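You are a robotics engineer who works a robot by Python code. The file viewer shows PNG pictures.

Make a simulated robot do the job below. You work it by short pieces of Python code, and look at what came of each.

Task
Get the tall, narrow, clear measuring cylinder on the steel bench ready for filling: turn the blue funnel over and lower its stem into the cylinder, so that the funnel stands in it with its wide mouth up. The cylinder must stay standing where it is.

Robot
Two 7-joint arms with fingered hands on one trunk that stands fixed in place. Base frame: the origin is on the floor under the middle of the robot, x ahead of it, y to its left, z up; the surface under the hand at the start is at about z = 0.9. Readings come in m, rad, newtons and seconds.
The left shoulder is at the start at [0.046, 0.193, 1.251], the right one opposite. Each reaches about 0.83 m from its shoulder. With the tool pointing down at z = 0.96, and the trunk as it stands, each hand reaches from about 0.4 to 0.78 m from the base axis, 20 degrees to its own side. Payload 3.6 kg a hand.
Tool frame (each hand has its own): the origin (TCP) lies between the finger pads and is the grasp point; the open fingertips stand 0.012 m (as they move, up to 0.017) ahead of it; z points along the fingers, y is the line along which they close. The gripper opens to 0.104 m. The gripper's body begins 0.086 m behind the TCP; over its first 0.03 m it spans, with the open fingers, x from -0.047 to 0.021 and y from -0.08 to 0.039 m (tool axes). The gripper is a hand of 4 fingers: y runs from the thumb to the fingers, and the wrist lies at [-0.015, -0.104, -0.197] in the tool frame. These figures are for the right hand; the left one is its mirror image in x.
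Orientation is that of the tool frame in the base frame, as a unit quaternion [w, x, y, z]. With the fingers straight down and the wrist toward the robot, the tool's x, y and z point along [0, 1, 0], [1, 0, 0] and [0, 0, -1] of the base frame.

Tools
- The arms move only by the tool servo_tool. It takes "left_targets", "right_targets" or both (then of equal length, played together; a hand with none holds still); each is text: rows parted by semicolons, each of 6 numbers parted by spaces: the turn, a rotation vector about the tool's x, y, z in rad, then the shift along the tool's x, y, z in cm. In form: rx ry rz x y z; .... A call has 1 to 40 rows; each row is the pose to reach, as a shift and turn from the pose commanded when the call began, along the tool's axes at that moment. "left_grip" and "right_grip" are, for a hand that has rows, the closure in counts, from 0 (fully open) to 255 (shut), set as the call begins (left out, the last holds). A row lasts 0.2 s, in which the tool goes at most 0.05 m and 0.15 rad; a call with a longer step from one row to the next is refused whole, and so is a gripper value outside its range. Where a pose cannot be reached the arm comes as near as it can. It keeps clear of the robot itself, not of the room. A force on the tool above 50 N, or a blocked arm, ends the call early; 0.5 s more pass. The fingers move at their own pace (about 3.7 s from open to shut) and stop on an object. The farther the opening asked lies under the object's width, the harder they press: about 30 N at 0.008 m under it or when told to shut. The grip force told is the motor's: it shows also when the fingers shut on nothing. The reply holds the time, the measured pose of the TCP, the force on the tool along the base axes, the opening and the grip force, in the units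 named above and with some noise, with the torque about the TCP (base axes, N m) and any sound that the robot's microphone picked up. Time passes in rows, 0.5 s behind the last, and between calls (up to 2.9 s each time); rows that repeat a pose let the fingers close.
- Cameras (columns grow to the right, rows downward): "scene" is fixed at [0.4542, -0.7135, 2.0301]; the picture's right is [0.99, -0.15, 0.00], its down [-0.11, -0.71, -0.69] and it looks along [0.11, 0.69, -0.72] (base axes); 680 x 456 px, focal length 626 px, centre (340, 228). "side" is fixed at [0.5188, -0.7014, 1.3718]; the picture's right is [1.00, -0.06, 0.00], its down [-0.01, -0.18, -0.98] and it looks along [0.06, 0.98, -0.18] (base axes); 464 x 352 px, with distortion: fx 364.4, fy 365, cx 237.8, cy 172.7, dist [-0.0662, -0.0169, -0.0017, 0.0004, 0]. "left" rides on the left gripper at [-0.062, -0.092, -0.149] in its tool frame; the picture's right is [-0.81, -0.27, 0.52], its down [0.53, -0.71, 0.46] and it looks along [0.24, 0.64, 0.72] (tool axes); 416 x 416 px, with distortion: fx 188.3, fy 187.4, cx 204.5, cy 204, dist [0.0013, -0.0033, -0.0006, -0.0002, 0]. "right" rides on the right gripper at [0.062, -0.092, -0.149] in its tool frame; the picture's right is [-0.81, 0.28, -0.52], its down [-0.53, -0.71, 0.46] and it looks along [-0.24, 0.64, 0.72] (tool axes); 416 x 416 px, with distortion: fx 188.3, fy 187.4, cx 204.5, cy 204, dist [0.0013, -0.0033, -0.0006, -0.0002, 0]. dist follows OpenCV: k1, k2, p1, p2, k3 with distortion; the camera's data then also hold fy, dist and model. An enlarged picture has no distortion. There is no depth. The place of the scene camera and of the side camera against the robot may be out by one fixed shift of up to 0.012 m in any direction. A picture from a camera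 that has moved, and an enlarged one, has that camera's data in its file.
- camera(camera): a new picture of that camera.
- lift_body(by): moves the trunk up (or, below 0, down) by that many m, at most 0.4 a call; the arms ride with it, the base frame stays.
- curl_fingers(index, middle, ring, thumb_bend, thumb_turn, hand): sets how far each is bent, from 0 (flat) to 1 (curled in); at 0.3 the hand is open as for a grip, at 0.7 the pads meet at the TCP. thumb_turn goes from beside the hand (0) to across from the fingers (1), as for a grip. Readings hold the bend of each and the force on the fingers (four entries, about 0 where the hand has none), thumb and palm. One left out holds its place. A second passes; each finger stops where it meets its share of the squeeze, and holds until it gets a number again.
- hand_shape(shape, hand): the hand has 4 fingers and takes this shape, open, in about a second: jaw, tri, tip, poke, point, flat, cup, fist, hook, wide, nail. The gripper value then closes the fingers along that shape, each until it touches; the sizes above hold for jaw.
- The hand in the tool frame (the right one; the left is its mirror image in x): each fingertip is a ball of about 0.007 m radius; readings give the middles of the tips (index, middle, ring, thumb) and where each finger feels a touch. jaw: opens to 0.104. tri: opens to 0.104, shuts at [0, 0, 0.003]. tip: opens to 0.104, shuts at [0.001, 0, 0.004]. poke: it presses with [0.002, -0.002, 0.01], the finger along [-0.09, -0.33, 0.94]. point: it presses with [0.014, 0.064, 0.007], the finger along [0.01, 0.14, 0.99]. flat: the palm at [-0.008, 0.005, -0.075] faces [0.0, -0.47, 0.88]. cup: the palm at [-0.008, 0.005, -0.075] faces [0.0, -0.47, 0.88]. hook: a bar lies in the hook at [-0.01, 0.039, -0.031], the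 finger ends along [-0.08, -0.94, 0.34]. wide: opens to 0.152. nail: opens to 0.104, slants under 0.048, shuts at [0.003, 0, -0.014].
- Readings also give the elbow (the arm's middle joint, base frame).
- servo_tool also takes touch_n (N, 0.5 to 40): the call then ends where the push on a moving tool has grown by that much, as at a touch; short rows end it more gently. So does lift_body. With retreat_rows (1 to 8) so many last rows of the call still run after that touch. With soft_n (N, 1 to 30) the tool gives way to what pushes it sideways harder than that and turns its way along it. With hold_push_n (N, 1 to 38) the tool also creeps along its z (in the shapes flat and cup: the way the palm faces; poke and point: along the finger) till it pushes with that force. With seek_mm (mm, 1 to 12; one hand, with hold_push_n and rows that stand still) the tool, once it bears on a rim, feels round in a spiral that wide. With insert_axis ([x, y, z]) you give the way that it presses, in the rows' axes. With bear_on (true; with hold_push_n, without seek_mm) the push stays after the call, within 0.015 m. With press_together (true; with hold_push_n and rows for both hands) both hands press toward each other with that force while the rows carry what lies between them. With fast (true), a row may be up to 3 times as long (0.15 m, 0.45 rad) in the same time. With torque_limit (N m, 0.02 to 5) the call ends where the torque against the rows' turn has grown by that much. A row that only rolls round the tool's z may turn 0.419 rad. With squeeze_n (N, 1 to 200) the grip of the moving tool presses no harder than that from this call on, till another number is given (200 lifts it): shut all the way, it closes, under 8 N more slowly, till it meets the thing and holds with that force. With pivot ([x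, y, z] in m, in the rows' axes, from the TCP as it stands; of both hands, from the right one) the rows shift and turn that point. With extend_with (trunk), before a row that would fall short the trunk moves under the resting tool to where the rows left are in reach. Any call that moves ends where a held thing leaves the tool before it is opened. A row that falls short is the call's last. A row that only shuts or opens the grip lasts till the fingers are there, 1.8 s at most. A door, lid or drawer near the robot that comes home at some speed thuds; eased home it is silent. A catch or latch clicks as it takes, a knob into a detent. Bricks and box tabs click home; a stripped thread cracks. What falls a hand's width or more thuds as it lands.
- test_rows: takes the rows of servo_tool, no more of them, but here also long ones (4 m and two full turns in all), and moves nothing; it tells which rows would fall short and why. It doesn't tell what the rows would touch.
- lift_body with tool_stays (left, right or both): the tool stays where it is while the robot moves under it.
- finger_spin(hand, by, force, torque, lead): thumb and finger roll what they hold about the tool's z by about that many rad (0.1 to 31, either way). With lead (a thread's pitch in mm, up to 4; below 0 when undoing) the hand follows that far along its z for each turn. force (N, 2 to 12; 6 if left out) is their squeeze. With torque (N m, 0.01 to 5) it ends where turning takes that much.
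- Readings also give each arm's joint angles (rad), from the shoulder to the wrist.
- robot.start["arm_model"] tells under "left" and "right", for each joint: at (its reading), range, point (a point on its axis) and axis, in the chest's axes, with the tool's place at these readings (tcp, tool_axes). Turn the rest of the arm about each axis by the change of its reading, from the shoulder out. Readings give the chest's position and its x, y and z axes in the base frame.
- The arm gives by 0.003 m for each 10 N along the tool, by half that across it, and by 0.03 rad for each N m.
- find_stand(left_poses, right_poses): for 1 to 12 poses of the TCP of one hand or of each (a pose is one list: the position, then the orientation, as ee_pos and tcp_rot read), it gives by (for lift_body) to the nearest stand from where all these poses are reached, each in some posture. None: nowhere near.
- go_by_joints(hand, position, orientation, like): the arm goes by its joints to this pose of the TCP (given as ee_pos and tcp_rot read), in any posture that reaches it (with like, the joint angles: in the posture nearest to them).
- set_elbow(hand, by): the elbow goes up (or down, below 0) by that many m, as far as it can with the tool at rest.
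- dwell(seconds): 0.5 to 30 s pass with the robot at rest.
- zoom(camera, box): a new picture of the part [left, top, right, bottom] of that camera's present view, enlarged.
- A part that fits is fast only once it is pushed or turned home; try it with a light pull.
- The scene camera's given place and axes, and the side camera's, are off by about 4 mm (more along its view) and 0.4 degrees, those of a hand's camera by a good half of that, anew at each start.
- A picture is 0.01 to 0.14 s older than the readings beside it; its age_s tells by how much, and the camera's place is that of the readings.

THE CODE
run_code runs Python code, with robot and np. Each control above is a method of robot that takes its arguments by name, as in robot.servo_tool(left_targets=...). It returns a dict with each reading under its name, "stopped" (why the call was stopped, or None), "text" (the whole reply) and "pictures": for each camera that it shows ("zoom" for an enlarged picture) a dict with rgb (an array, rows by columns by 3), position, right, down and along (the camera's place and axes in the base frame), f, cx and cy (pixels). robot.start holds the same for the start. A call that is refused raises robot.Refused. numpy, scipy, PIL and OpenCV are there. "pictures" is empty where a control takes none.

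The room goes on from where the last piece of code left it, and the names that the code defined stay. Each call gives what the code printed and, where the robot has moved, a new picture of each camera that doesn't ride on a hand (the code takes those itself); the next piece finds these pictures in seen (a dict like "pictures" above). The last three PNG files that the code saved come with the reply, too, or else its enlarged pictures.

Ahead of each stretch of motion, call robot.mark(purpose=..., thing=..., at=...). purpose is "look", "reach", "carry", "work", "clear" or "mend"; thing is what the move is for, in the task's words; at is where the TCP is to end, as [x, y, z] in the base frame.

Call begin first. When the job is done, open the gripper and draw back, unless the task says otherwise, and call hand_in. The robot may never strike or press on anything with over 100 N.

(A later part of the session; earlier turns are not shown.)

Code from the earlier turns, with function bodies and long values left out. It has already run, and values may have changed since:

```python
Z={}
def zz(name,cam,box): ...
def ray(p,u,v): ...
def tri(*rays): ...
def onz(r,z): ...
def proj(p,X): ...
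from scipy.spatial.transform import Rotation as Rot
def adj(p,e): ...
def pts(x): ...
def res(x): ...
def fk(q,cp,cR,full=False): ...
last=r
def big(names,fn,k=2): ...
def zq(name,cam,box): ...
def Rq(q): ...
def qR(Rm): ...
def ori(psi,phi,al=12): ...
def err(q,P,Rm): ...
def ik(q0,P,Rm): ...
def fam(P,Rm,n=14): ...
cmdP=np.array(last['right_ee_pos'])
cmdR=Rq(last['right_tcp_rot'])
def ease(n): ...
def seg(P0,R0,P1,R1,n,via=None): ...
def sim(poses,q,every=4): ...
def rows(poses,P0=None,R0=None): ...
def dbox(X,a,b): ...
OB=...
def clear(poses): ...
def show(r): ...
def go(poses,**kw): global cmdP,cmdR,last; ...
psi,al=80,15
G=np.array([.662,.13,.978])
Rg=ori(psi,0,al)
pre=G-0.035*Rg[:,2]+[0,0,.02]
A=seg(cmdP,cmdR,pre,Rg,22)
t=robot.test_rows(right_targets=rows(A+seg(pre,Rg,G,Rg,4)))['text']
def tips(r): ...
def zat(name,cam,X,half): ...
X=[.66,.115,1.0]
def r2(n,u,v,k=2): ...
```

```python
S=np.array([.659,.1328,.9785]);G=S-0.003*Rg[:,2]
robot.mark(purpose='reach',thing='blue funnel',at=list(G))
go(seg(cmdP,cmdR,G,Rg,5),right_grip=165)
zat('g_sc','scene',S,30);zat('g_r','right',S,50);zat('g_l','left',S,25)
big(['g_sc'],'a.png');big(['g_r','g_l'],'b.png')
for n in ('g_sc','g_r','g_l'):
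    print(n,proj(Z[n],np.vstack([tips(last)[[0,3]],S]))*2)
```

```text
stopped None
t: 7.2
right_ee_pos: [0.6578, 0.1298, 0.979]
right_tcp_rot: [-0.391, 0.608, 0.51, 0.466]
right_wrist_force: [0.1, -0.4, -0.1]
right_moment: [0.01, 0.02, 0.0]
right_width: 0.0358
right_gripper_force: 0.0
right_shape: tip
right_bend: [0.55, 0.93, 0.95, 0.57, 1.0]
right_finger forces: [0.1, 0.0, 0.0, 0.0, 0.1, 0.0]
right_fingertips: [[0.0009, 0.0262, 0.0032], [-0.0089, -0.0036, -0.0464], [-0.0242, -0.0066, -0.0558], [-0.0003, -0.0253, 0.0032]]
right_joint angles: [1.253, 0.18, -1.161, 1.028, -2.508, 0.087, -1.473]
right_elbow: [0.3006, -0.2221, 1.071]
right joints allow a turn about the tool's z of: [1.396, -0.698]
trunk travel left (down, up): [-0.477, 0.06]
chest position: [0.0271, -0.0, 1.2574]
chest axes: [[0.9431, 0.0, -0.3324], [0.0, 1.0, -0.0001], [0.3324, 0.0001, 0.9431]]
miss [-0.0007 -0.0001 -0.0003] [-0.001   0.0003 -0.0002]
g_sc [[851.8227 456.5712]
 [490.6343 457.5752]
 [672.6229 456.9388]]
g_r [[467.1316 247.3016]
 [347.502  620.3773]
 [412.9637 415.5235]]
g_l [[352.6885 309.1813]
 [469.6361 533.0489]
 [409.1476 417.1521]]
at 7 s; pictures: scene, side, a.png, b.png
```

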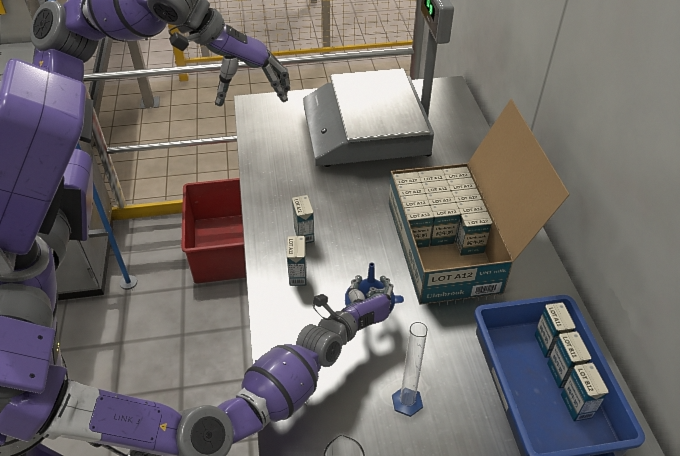

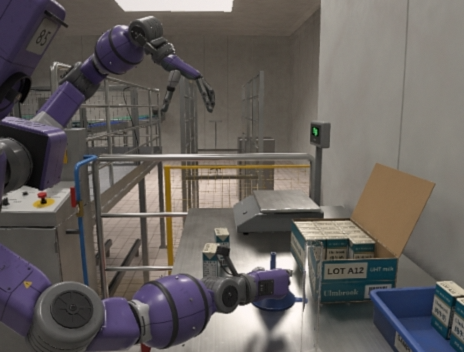

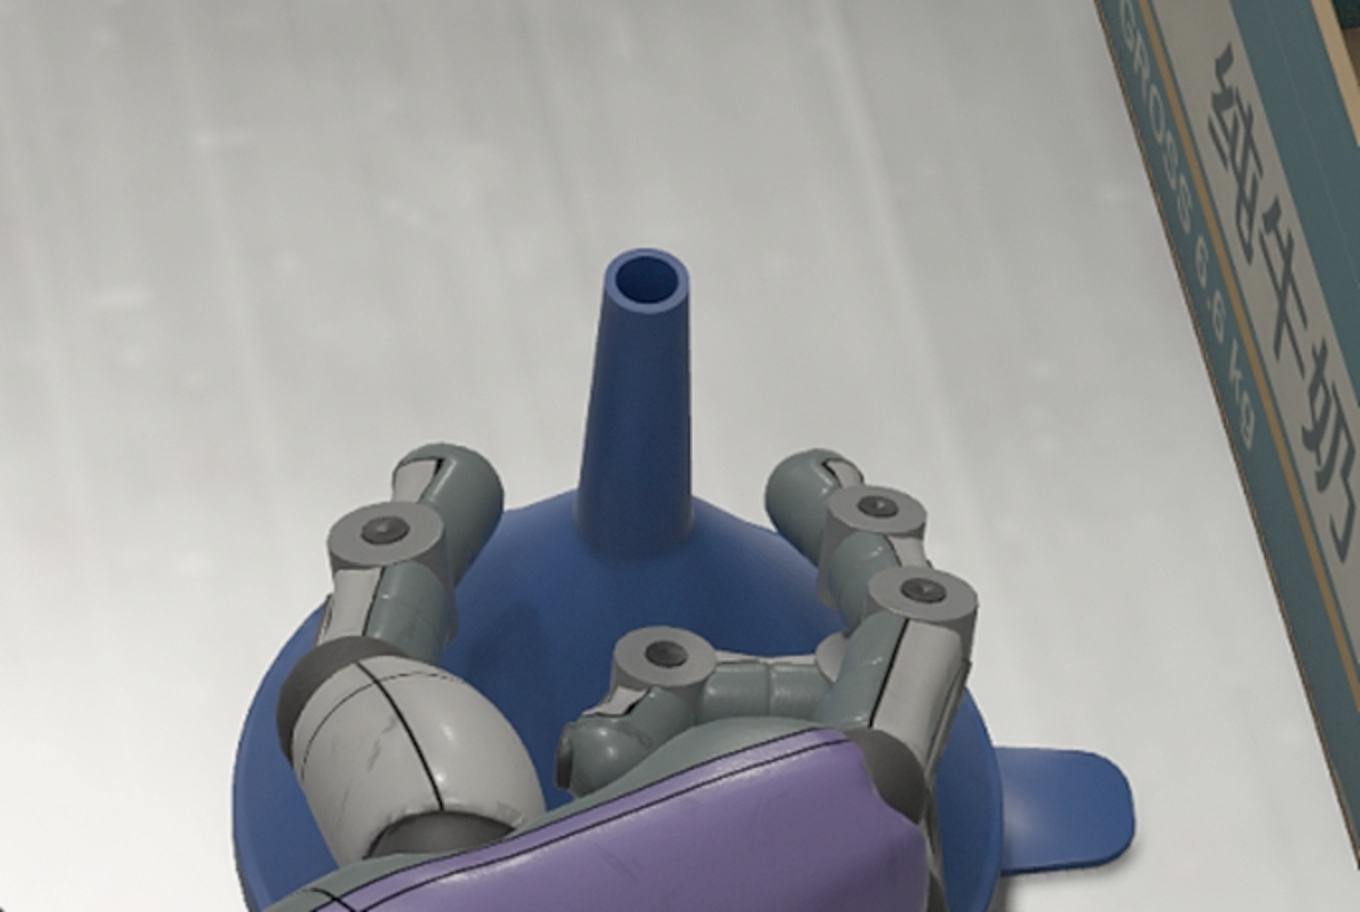

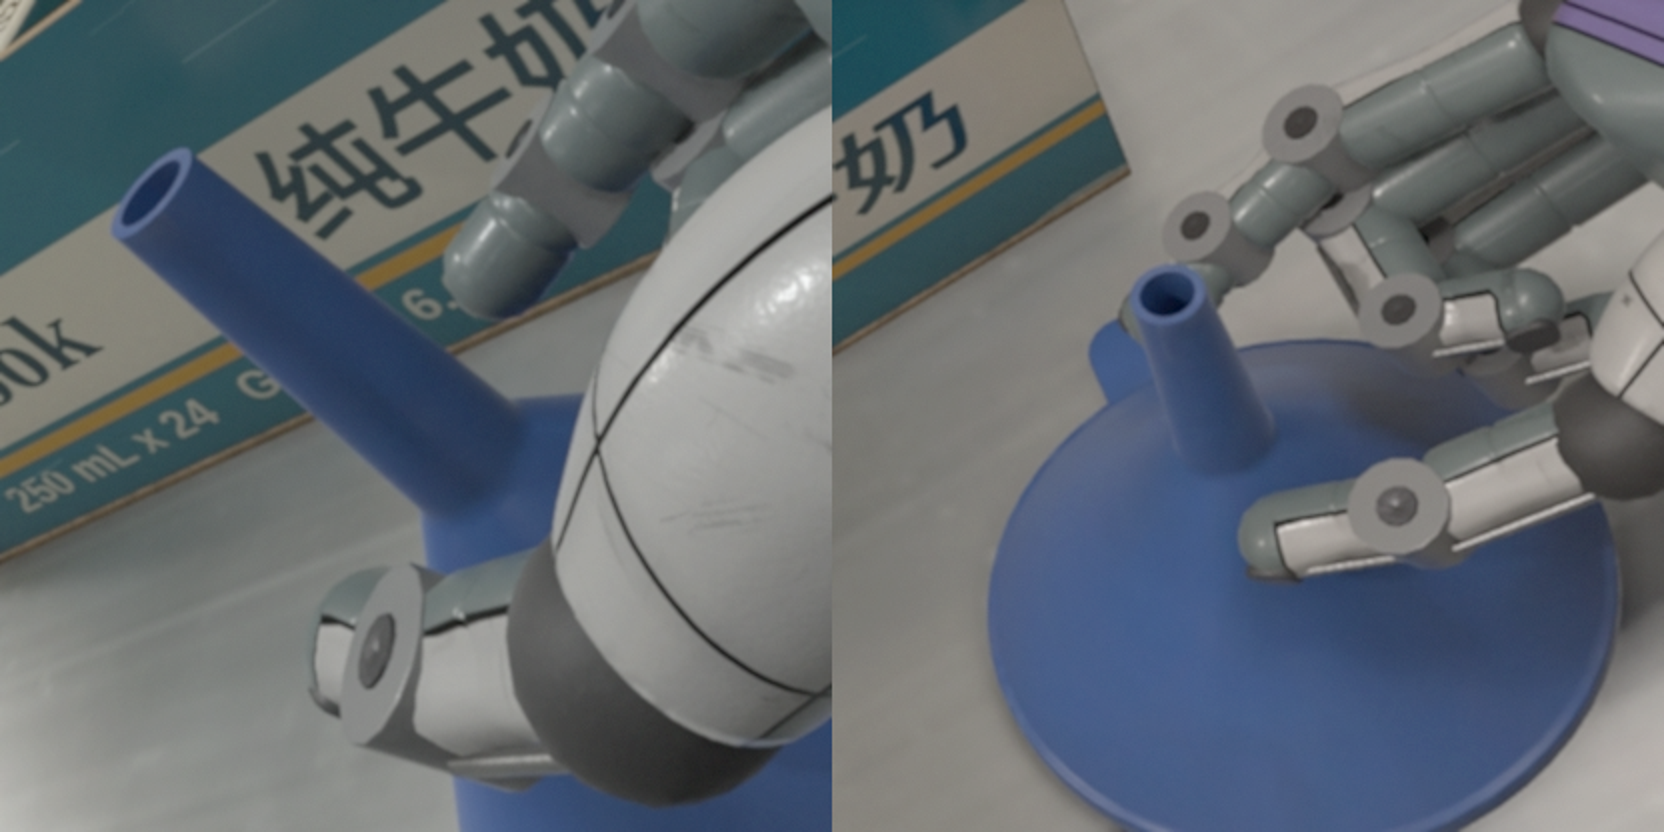

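```python
go([(cmdP,cmdR)],right_grip=255,squeeze_n=12)
zat('g_sc','scene',S,30);zat('g_r','right',S,50);zat('g_l','left',S,25)
big(['g_sc'],'a.png');big(['g_r','g_l'],'b.png')
```

```text
stopped None
t: 8.9
right_ee_pos: [0.6579, 0.1294, 0.979]
right_tcp_rot: [-0.391, 0.608, 0.51, 0.466]
right_wrist_force: [0.1, -0.2, -0.1]
right_mean force: [-0.19, -0.03, 0.01]
right_moment: [0.0, 0.03, 0.0]
right_width: 0.0135
right_gripper_force: 12.0
right_shape: tip
right_bend: [0.66, 0.96, 0.98, 0.64, 1.0]
right_finger forces: [10.9, 0.0, 0.0, 0.1, 10.8, 0.0]
right_fingertips: [[0.0009, 0.0125, 0.0034], [-0.0086, -0.0023, -0.0527], [-0.0247, -0.0073, -0.0603], [0.0006, -0.0148, 0.0031]]
right_touch: [[0.0008, 0.007, 0.0059], -, -, [0.0013, -0.0104, 0.0038]]
right_joint angles: [1.253, 0.18, -1.159, 1.03, -2.508, 0.089, -1.473]
right_elbow: [0.3006, -0.2221, 1.071]
right joints allow a turn about the tool's z of: [1.396, -0.698]
trunk travel left (down, up): [-0.477, 0.06]
chest position: [0.0271, -0.0001, 1.2574]
chest axes: [[0.9432, 0.0, -0.3324], [0.0, 1.0, 0.0], [0.3324, 0.0, 0.9432]]
miss [-0.0006 -0.0005 -0.0003] [-0.001   0.0003 -0.0002]
at 9 s; pictures: scene, side, a.png, b.png
```

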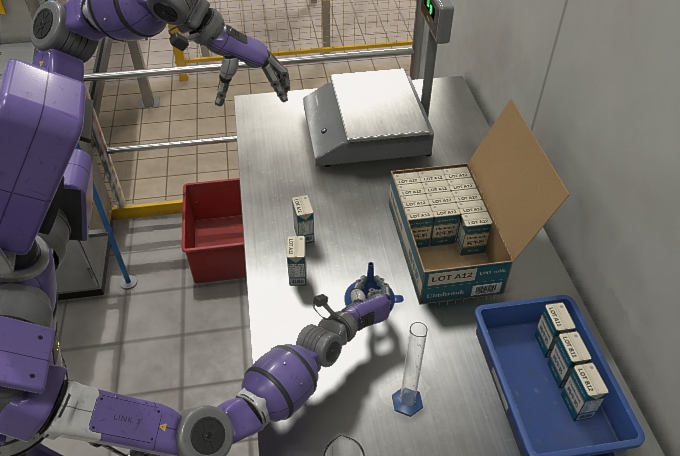

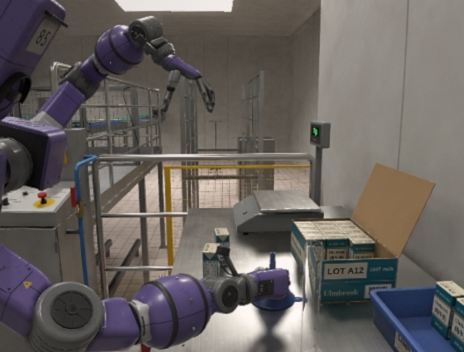

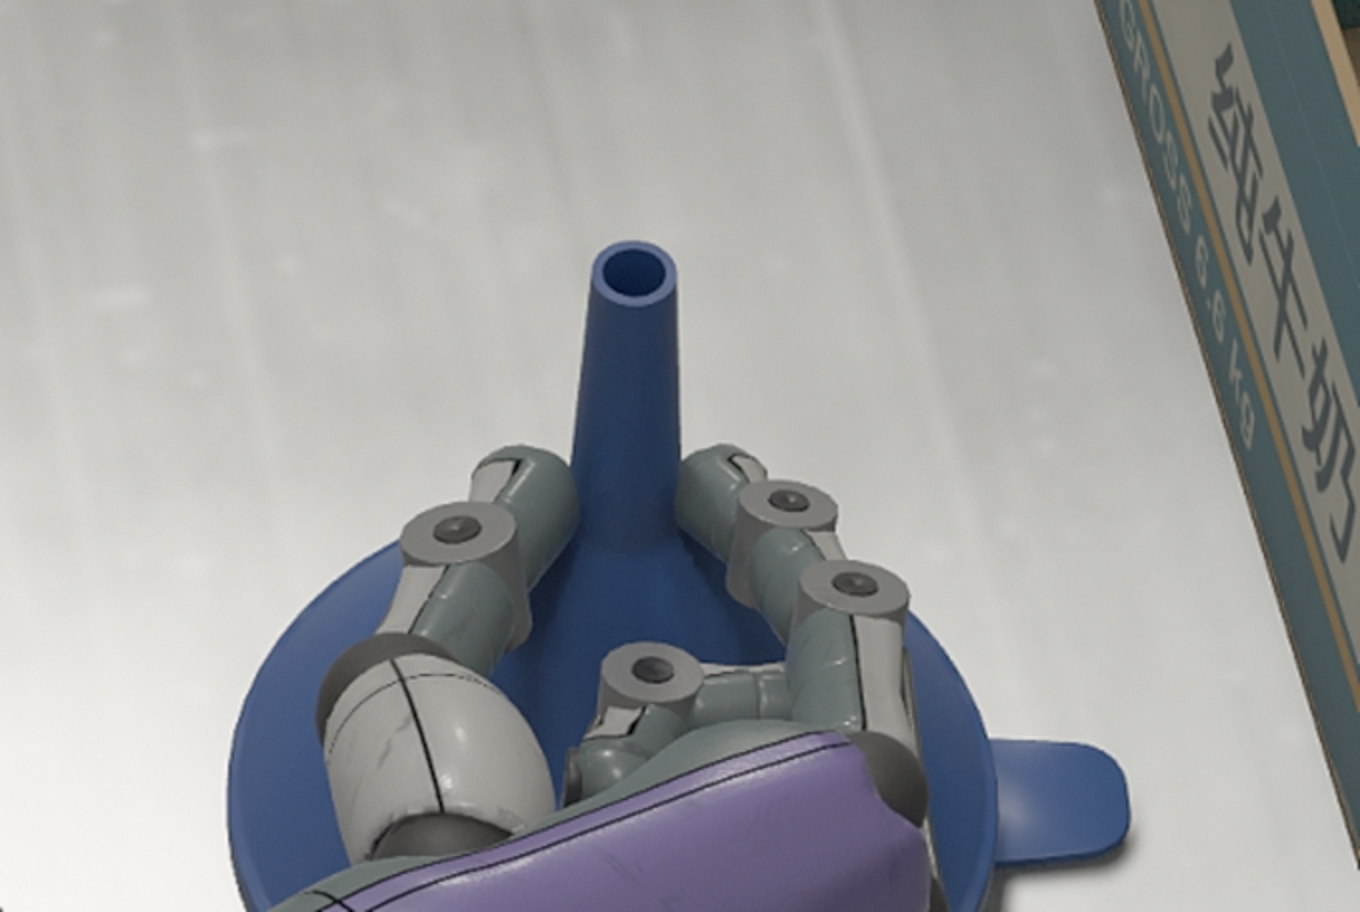

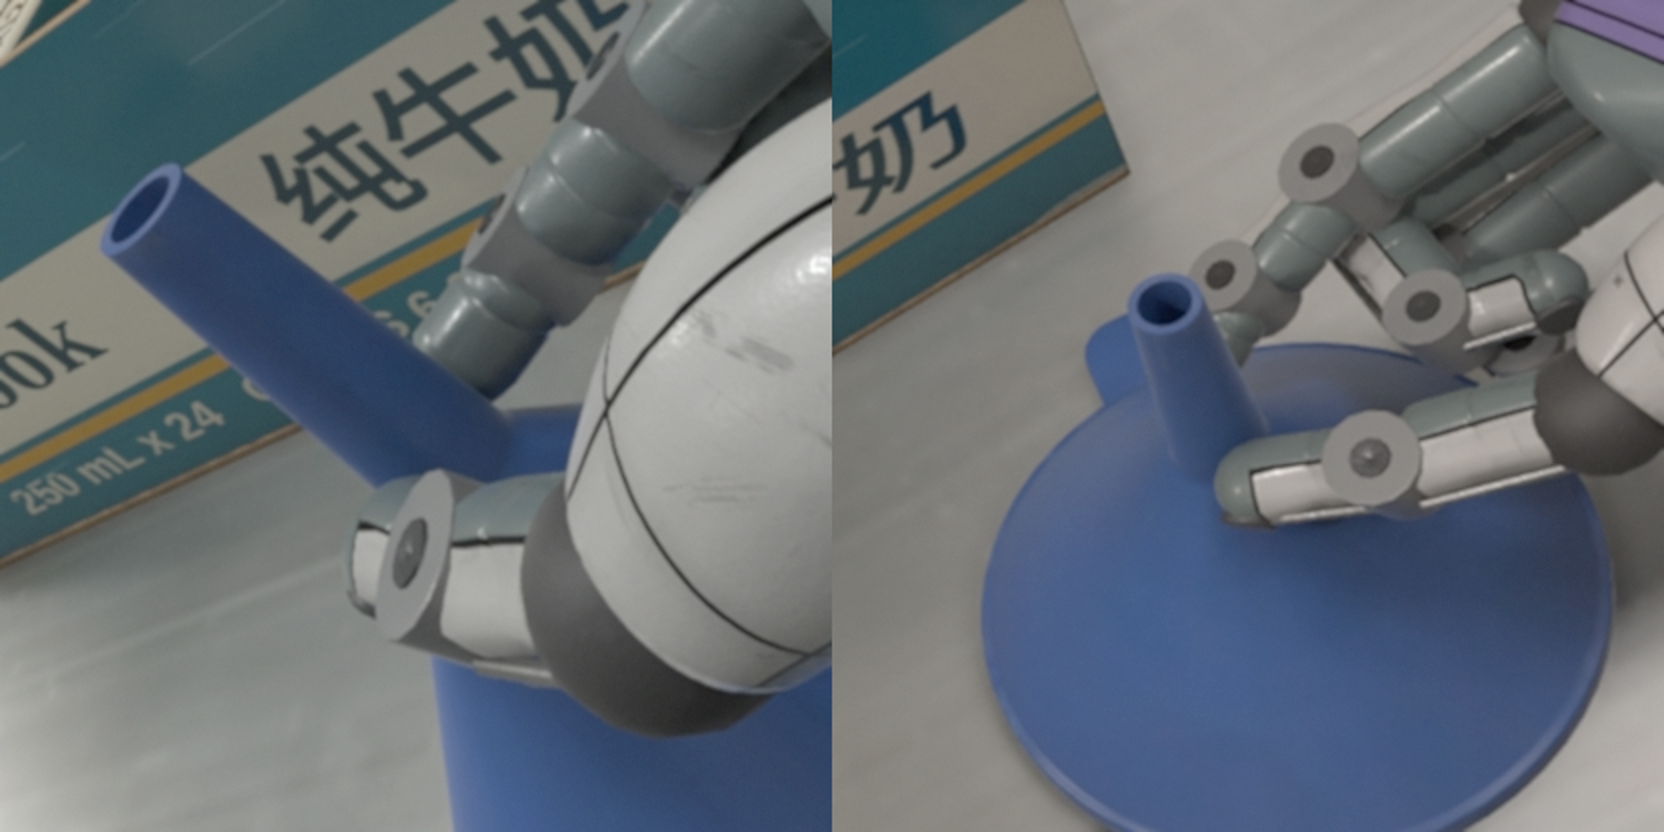

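```python
robot.mark(purpose='carry',thing='blue funnel',at=[.683,-.13,1.167])
hp=robot.camera(camera='right')['pictures']['right'];u,v=proj(hp,S);HB=[u-50,v-50,u+50,v+50]
zq('k0','right',HB)
go(seg(cmdP,cmdR,cmdP+[0,0,.04],cmdR,4))
zq('k1','right',HB);big(['k0','k1'],'a.png')
```

```text
stopped None
t: 10.2
right_ee_pos: [0.6588, 0.1291, 1.0185]
right_tcp_rot: [-0.391, 0.609, 0.51, 0.465]
right_wrist_force: [-0.1, 0.8, -0.8]
right_moment: [-0.01, -0.02, 0.04]
right_width: 0.0134
right_gripper_force: 11.8
right_shape: tip
right_bend: [0.66, 1.0, 1.0, 0.64, 1.0]
right_finger forces: [10.8, 0.0, 0.1, 0.1, 10.7, 0.0]
right_fingertips: [[0.0009, 0.0125, 0.0034], [-0.0091, -0.0021, -0.0599], [-0.0254, -0.0037, -0.0663], [0.0006, -0.0148, 0.0031]]
right_touch: [[0.0006, 0.0073, 0.0053], -, -, [0.0005, -0.0108, 0.004]]
right_joint angles: [1.271, 0.209, -1.1, 1.148, -2.52, 0.211, -1.466]
right_elbow: [0.3038, -0.2326, 1.0786]
right joints allow a turn about the tool's z of: [1.571, -0.873]
trunk travel left (down, up): [-0.477, 0.06]
chest position: [0.0271, -0.0001, 1.2574]
chest axes: [[0.9432, 0.0, -0.3324], [0.0, 1.0, 0.0], [0.3324, 0.0, 0.9432]]
miss [ 0.0003 -0.0008 -0.0008] [-0.0028  0.0025 -0.0005]
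at 10 s; pictures: scene, side, a.png
```

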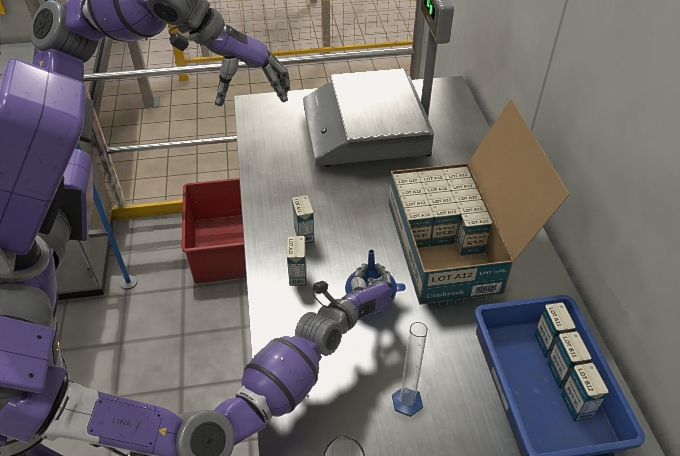

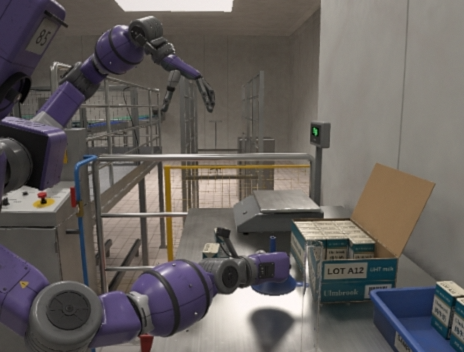

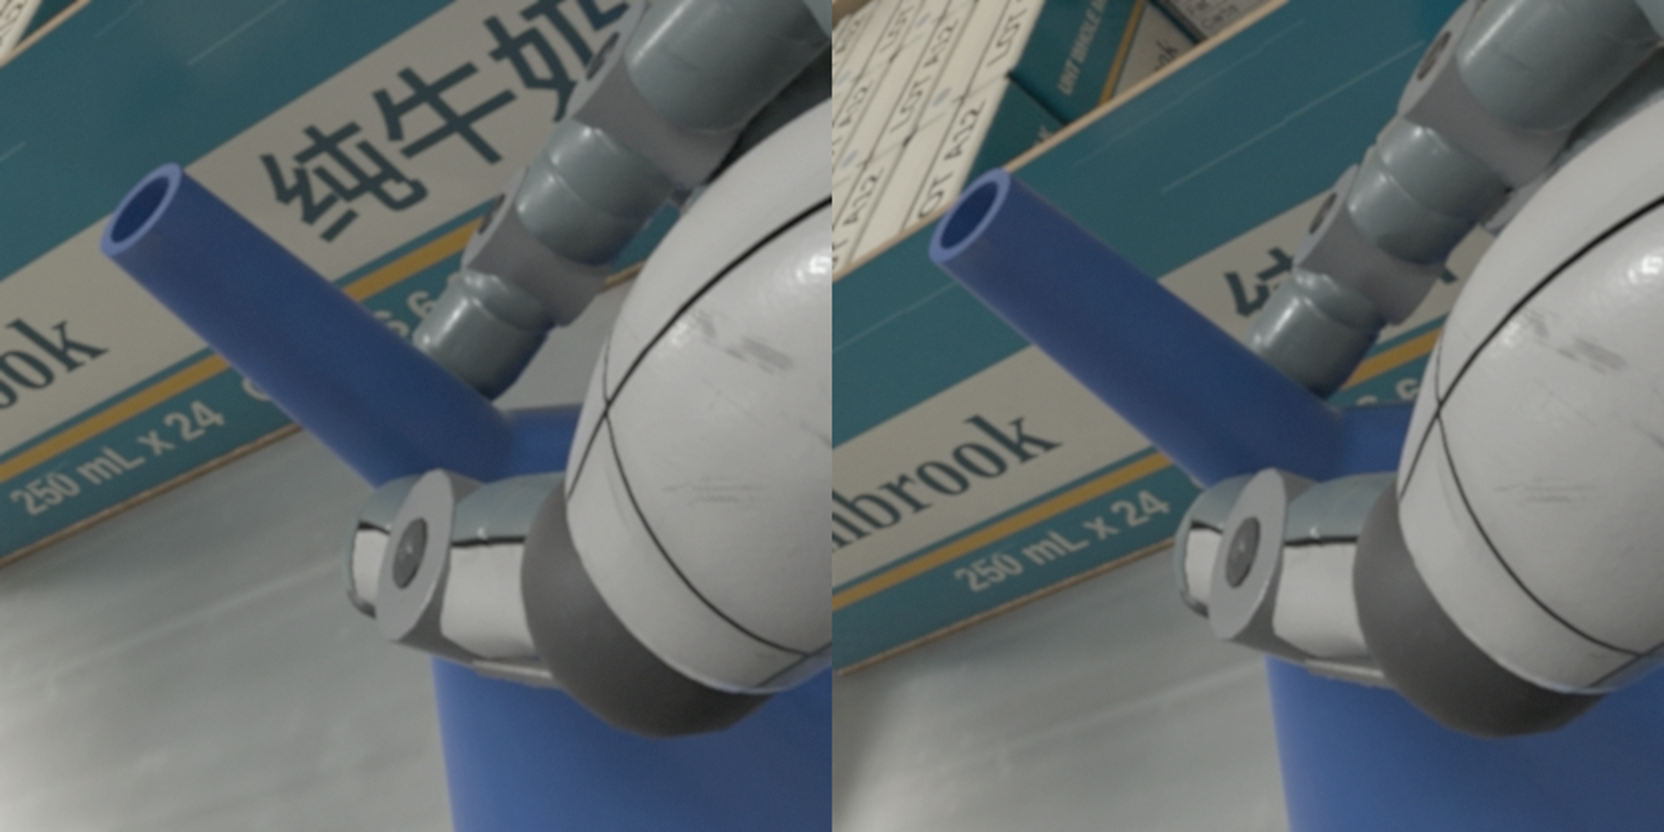

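```python
P0=cmdP.copy();P1=np.array([.655,-.045,1.235]);via=np.array([.62,.12,1.22])
B=[]
for s in ease(34):
    w=s**1.15
    B.append(((1-s)**2*P0+2*s*(1-s)*via+s*s*P1,ori(psi+(20-psi)*w,180*w,al)))
pv=[(cmdP,cmdR)]+B
print('max step',max(Rot.from_matrix(a[1].T@b[1]).magnitude() for a,b in zip(pv,pv[1:])))
rim=np.array([Rg.T@np.array([.08*np.cos(t),.08*np.sin(t),-.08]) for t in np.linspace(0,6.28,24)])
print(clear(B),{k:round(min(dbox(P+Rm@c,*b) for P,Rm in B for c in rim),3) for k,b in OB.items()})
C=[(np.array([.683,-.129,1.21]),ori(15,180,al)),(np.array([.683,-.129,1.165]),ori(15,180,al))]
sim(B+C,np.array(last['right_joint angles']))
print(robot.test_rows(right_targets=rows(B+C))['text'])
```

```text
max step 0.1351654260404328
{'cyl': np.float64(0.062), 'milk': np.float64(0.065), 'box': np.float64(0.051), 'beaker': np.float64(0.077), 'table': np.float64(0.09), 'lhand': np.float64(0.189)} {'cyl': np.float64(0.161), 'milk': np.float64(0.016), 'box': np.float64(0.024), 'beaker': np.float64(0.274), 'table': np.float64(0.043), 'lhand': np.float64(0.118)}
3 [ 1.27  0.22 -1.01  1.28 -2.53  0.44 -1.36] el [ 0.3  -0.24  1.08] wr [ 0.52 -0.04  1.1 ] 0.0
7 [ 1.31  0.22 -0.92  1.39 -2.47  0.77 -1.16] el [ 0.31 -0.24  1.09] wr [ 0.51 -0.04  1.16] 0.0
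11 [ 1.39  0.19 -0.81  1.42 -2.3   1.09 -0.89] el [ 0.33 -0.23  1.11] wr [ 0.52 -0.05  1.23] 0.0
15 [ 1.44  0.17 -0.65  1.37 -2.11  1.31 -0.59] el [ 0.33 -0.23  1.13] wr [ 0.53 -0.08  1.28] 0.0
19 [ 1.42  0.16 -0.47  1.34 -1.94  1.39 -0.25] el [ 0.33 -0.23  1.13] wr [ 0.55 -0.12  1.29] 0.0
23 [ 1.32  0.15 -0.28  1.39 -1.82  1.34  0.08] el [ 0.32 -0.23  1.1 ] wr [ 0.54 -0.17  1.27] 0.0
27 [ 1.18  0.12 -0.12  1.48 -1.77  1.21  0.35] el [ 0.3  -0.23  1.07] wr [ 0.53 -0.2   1.24] 0.0
31 [ 1.08  0.06 -0.01  1.55 -1.75  1.08  0.51] el [ 0.28 -0.21  1.04] wr [ 0.51 -0.21  1.21] 0.0
35 [ 1.    0.1   0.16  1.38 -1.61  1.08  0.27] el [ 0.26 -0.23  1.02] wr [ 0.52 -0.28  1.13] 0.0
every row is in reach
right fingertips at the last pose, as now bent (base frame): [[0.684, -0.117, 1.165], [0.626, -0.147, 1.158], [0.616, -0.151, 1.172], [0.69, -0.143, 1.166]]
at 10 s; pictures: scene, side
```

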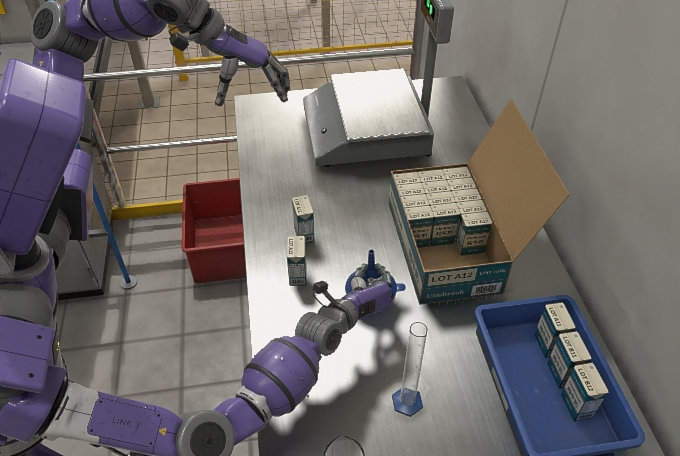

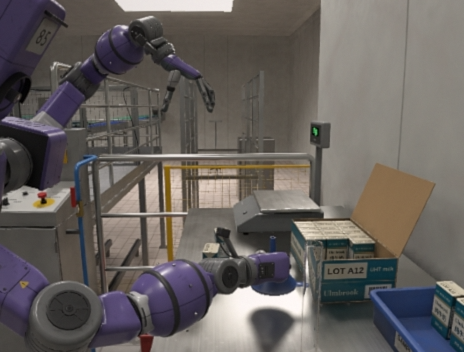

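```python
via=np.array([.635,.12,1.225])
B=[((1-s)**2*P0+2*s*(1-s)*via+s*s*P1,ori(psi+(20-psi)*s**1.15,180*s**1.15,al)) for s in ease(34)]
t=robot.test_rows(right_targets=rows(B+C))['text'];print(t,clear(B))
if t.startswith('every'):
    robot.mark(purpose='carry',thing='blue funnel',at=[.683,-.13,1.167])
    go(B)
    zq('k2','right',HB);zat('t_l','left',cmdP,45);big(['k2','t_l'],'a.png')
    zat('t_si','side',cmdP+[0.01,0,-.015],62);big(['t_si'],'b.png',3)
    zat('t_sc','scene',cmdP+[0.01,-.02,0],85);big(['t_sc'],'c.png')
```

```text
every row is in reach
right fingertips at the last pose, as now bent (base frame): [[0.684, -0.117, 1.165], [0.626, -0.147, 1.158], [0.616, -0.151, 1.172], [0.69, -0.143, 1.166]] {'cyl': np.float64(0.06), 'milk': np.float64(0.065), 'box': np.float64(0.051), 'beaker': np.float64(0.077), 'table': np.float64(0.09), 'lhand': np.float64(0.191)}
stopped None
t: 17.4
right_ee_pos: [0.655, -0.0456, 1.2344]
right_tcp_rot: [0.78, -0.105, 0.602, 0.138]
right_wrist_force: [0.6, 0.4, 0.2]
right_moment: [-0.02, -0.02, -0.01]
right_width: 0.0136
right_gripper_force: 11.7
right_shape: tip
right_bend: [0.66, 1.0, 1.0, 0.64, 1.0]
right_finger forces: [11.3, 0.1, 0.0, 0.1, 11.1, 0.0]
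right_fingertips: [[0.0016, 0.0122, 0.0039], [-0.0091, -0.0021, -0.0599], [-0.0254, -0.0037, -0.0663], [0.0008, -0.0141, 0.0018]]
right_touch: [[0.0021, 0.0072, 0.0051], -, -, [0.0011, -0.0099, 0.0037]]
right_joint angles: [1.059, 0.222, -0.187, 1.573, -1.576, 0.831, 0.572]
right_elbow: [0.2718, -0.2533, 1.0411]
right joints allow a turn about the tool's z of: [1.571, -3.316]
trunk travel left (down, up): [-0.477, 0.06]
chest position: [0.0269, 0.0004, 1.2581]
chest axes: [[0.9435, 0.0001, -0.3313], [0.0, 1.0, 0.0002], [0.3313, -0.0002, 0.9435]]
miss [ 0.     -0.0006 -0.0006] [ 0.0004  0.0057 -0.0007]
at 17 s; pictures: scene, side, a.png, b.png, c.png
```

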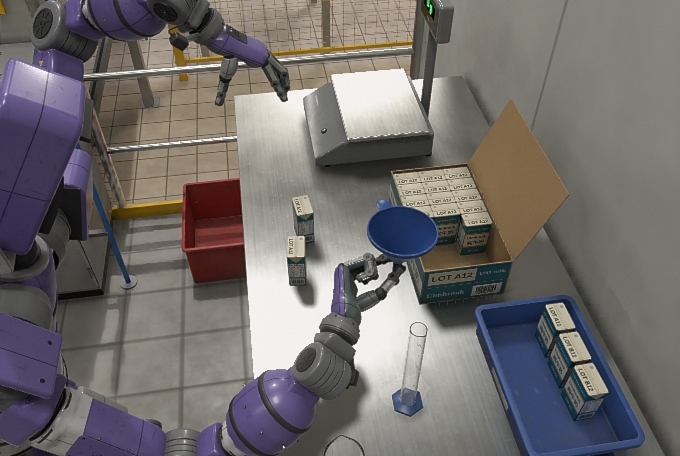

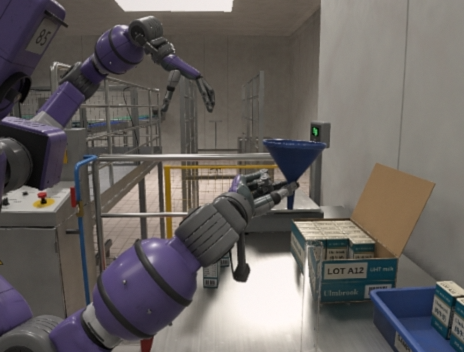

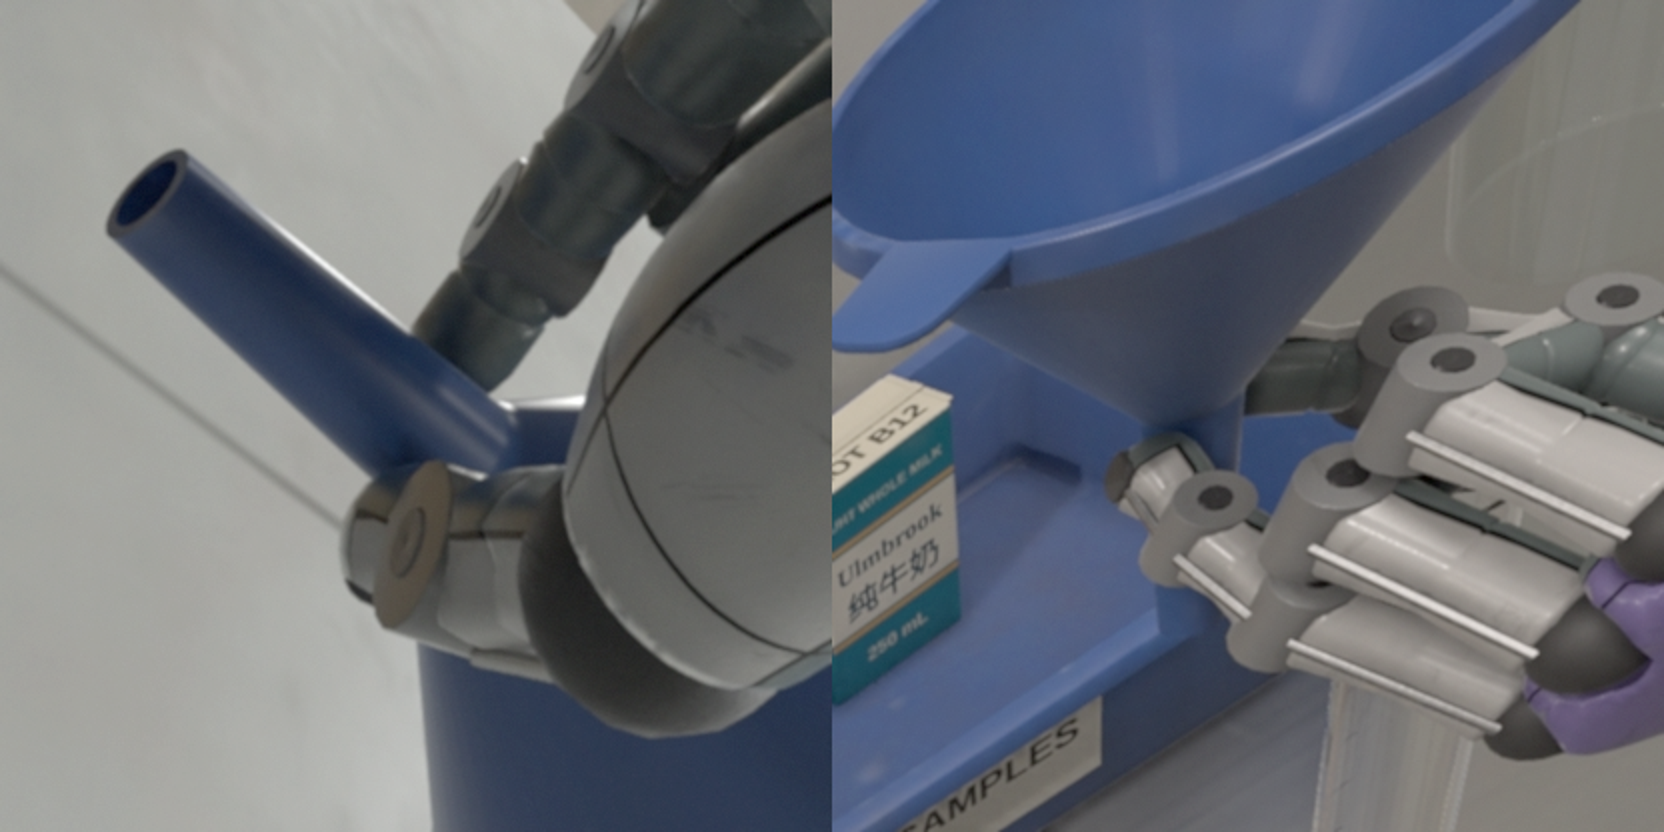

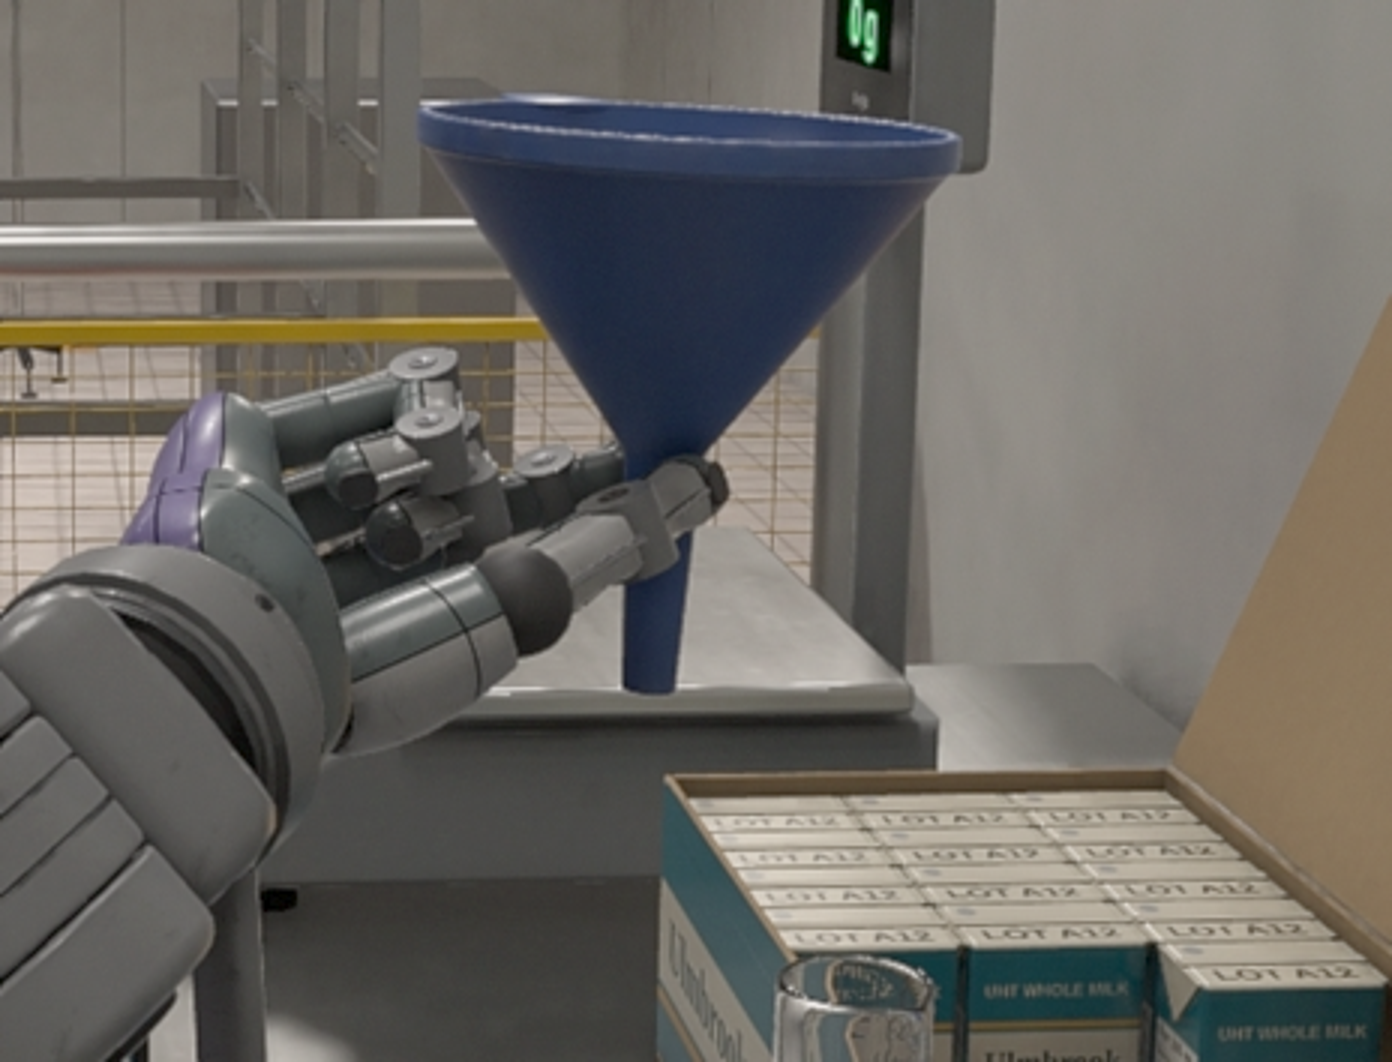

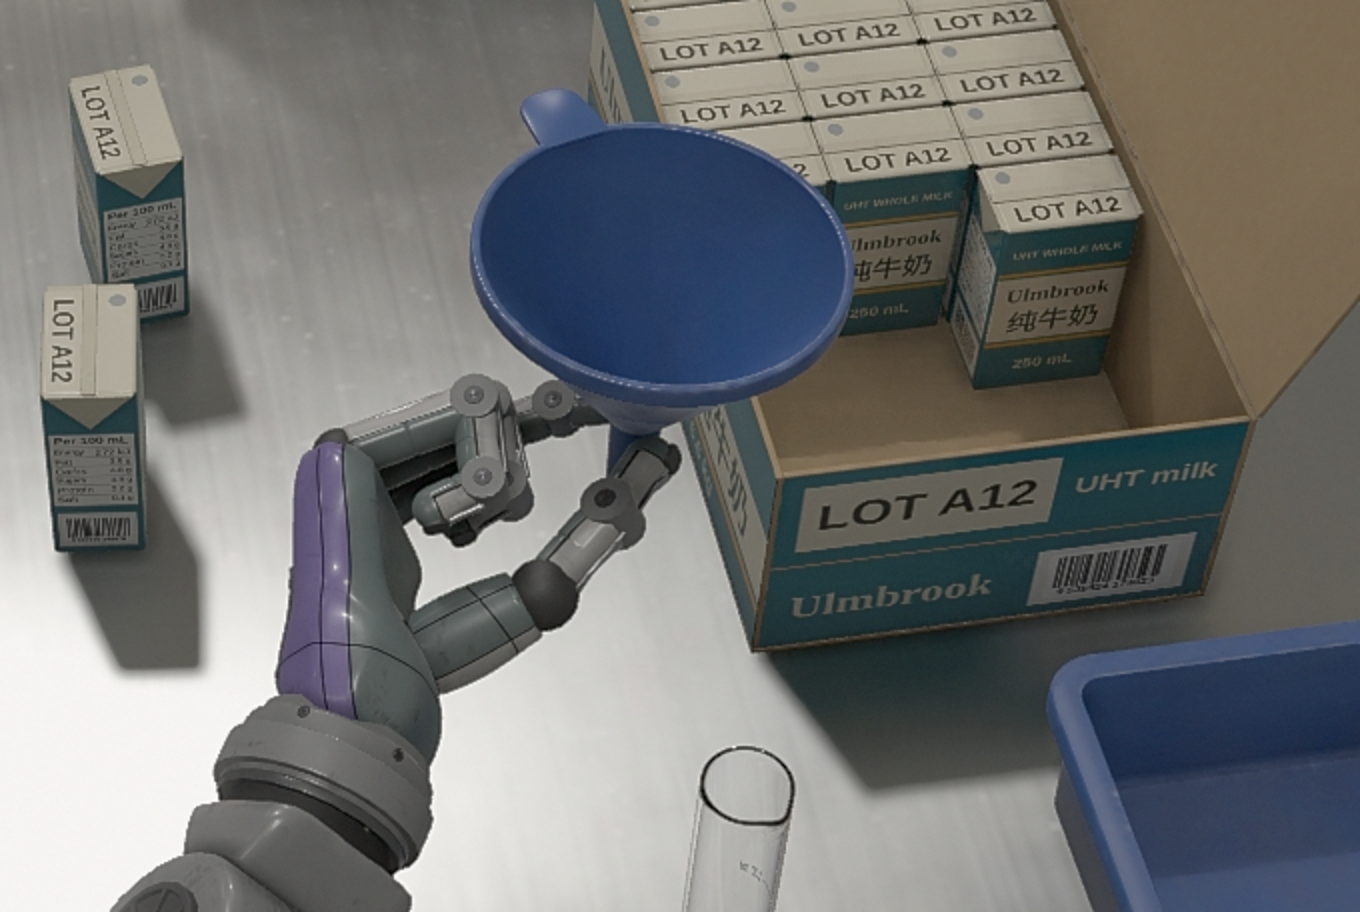

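```python
flipR=last
CT=np.array([.686,-.128,1.147])
p=robot.camera(camera='right')['pictures']['right'];Z['t_r']=p;print(proj(p,CT))
zat('t_rc','right',CT,45);big(['t_r','t_rc'],'a.png')
zat('t_l2','left',cmdP+[0,0,.06],60);big(['t_l2'],'b.png')
zat('t_sic','side',CT,30);big(['t_sic'],'c.png',3)
```

```text
[ 28.563 293.277]
at 17 s; pictures: a.png, b.png, c.png
```

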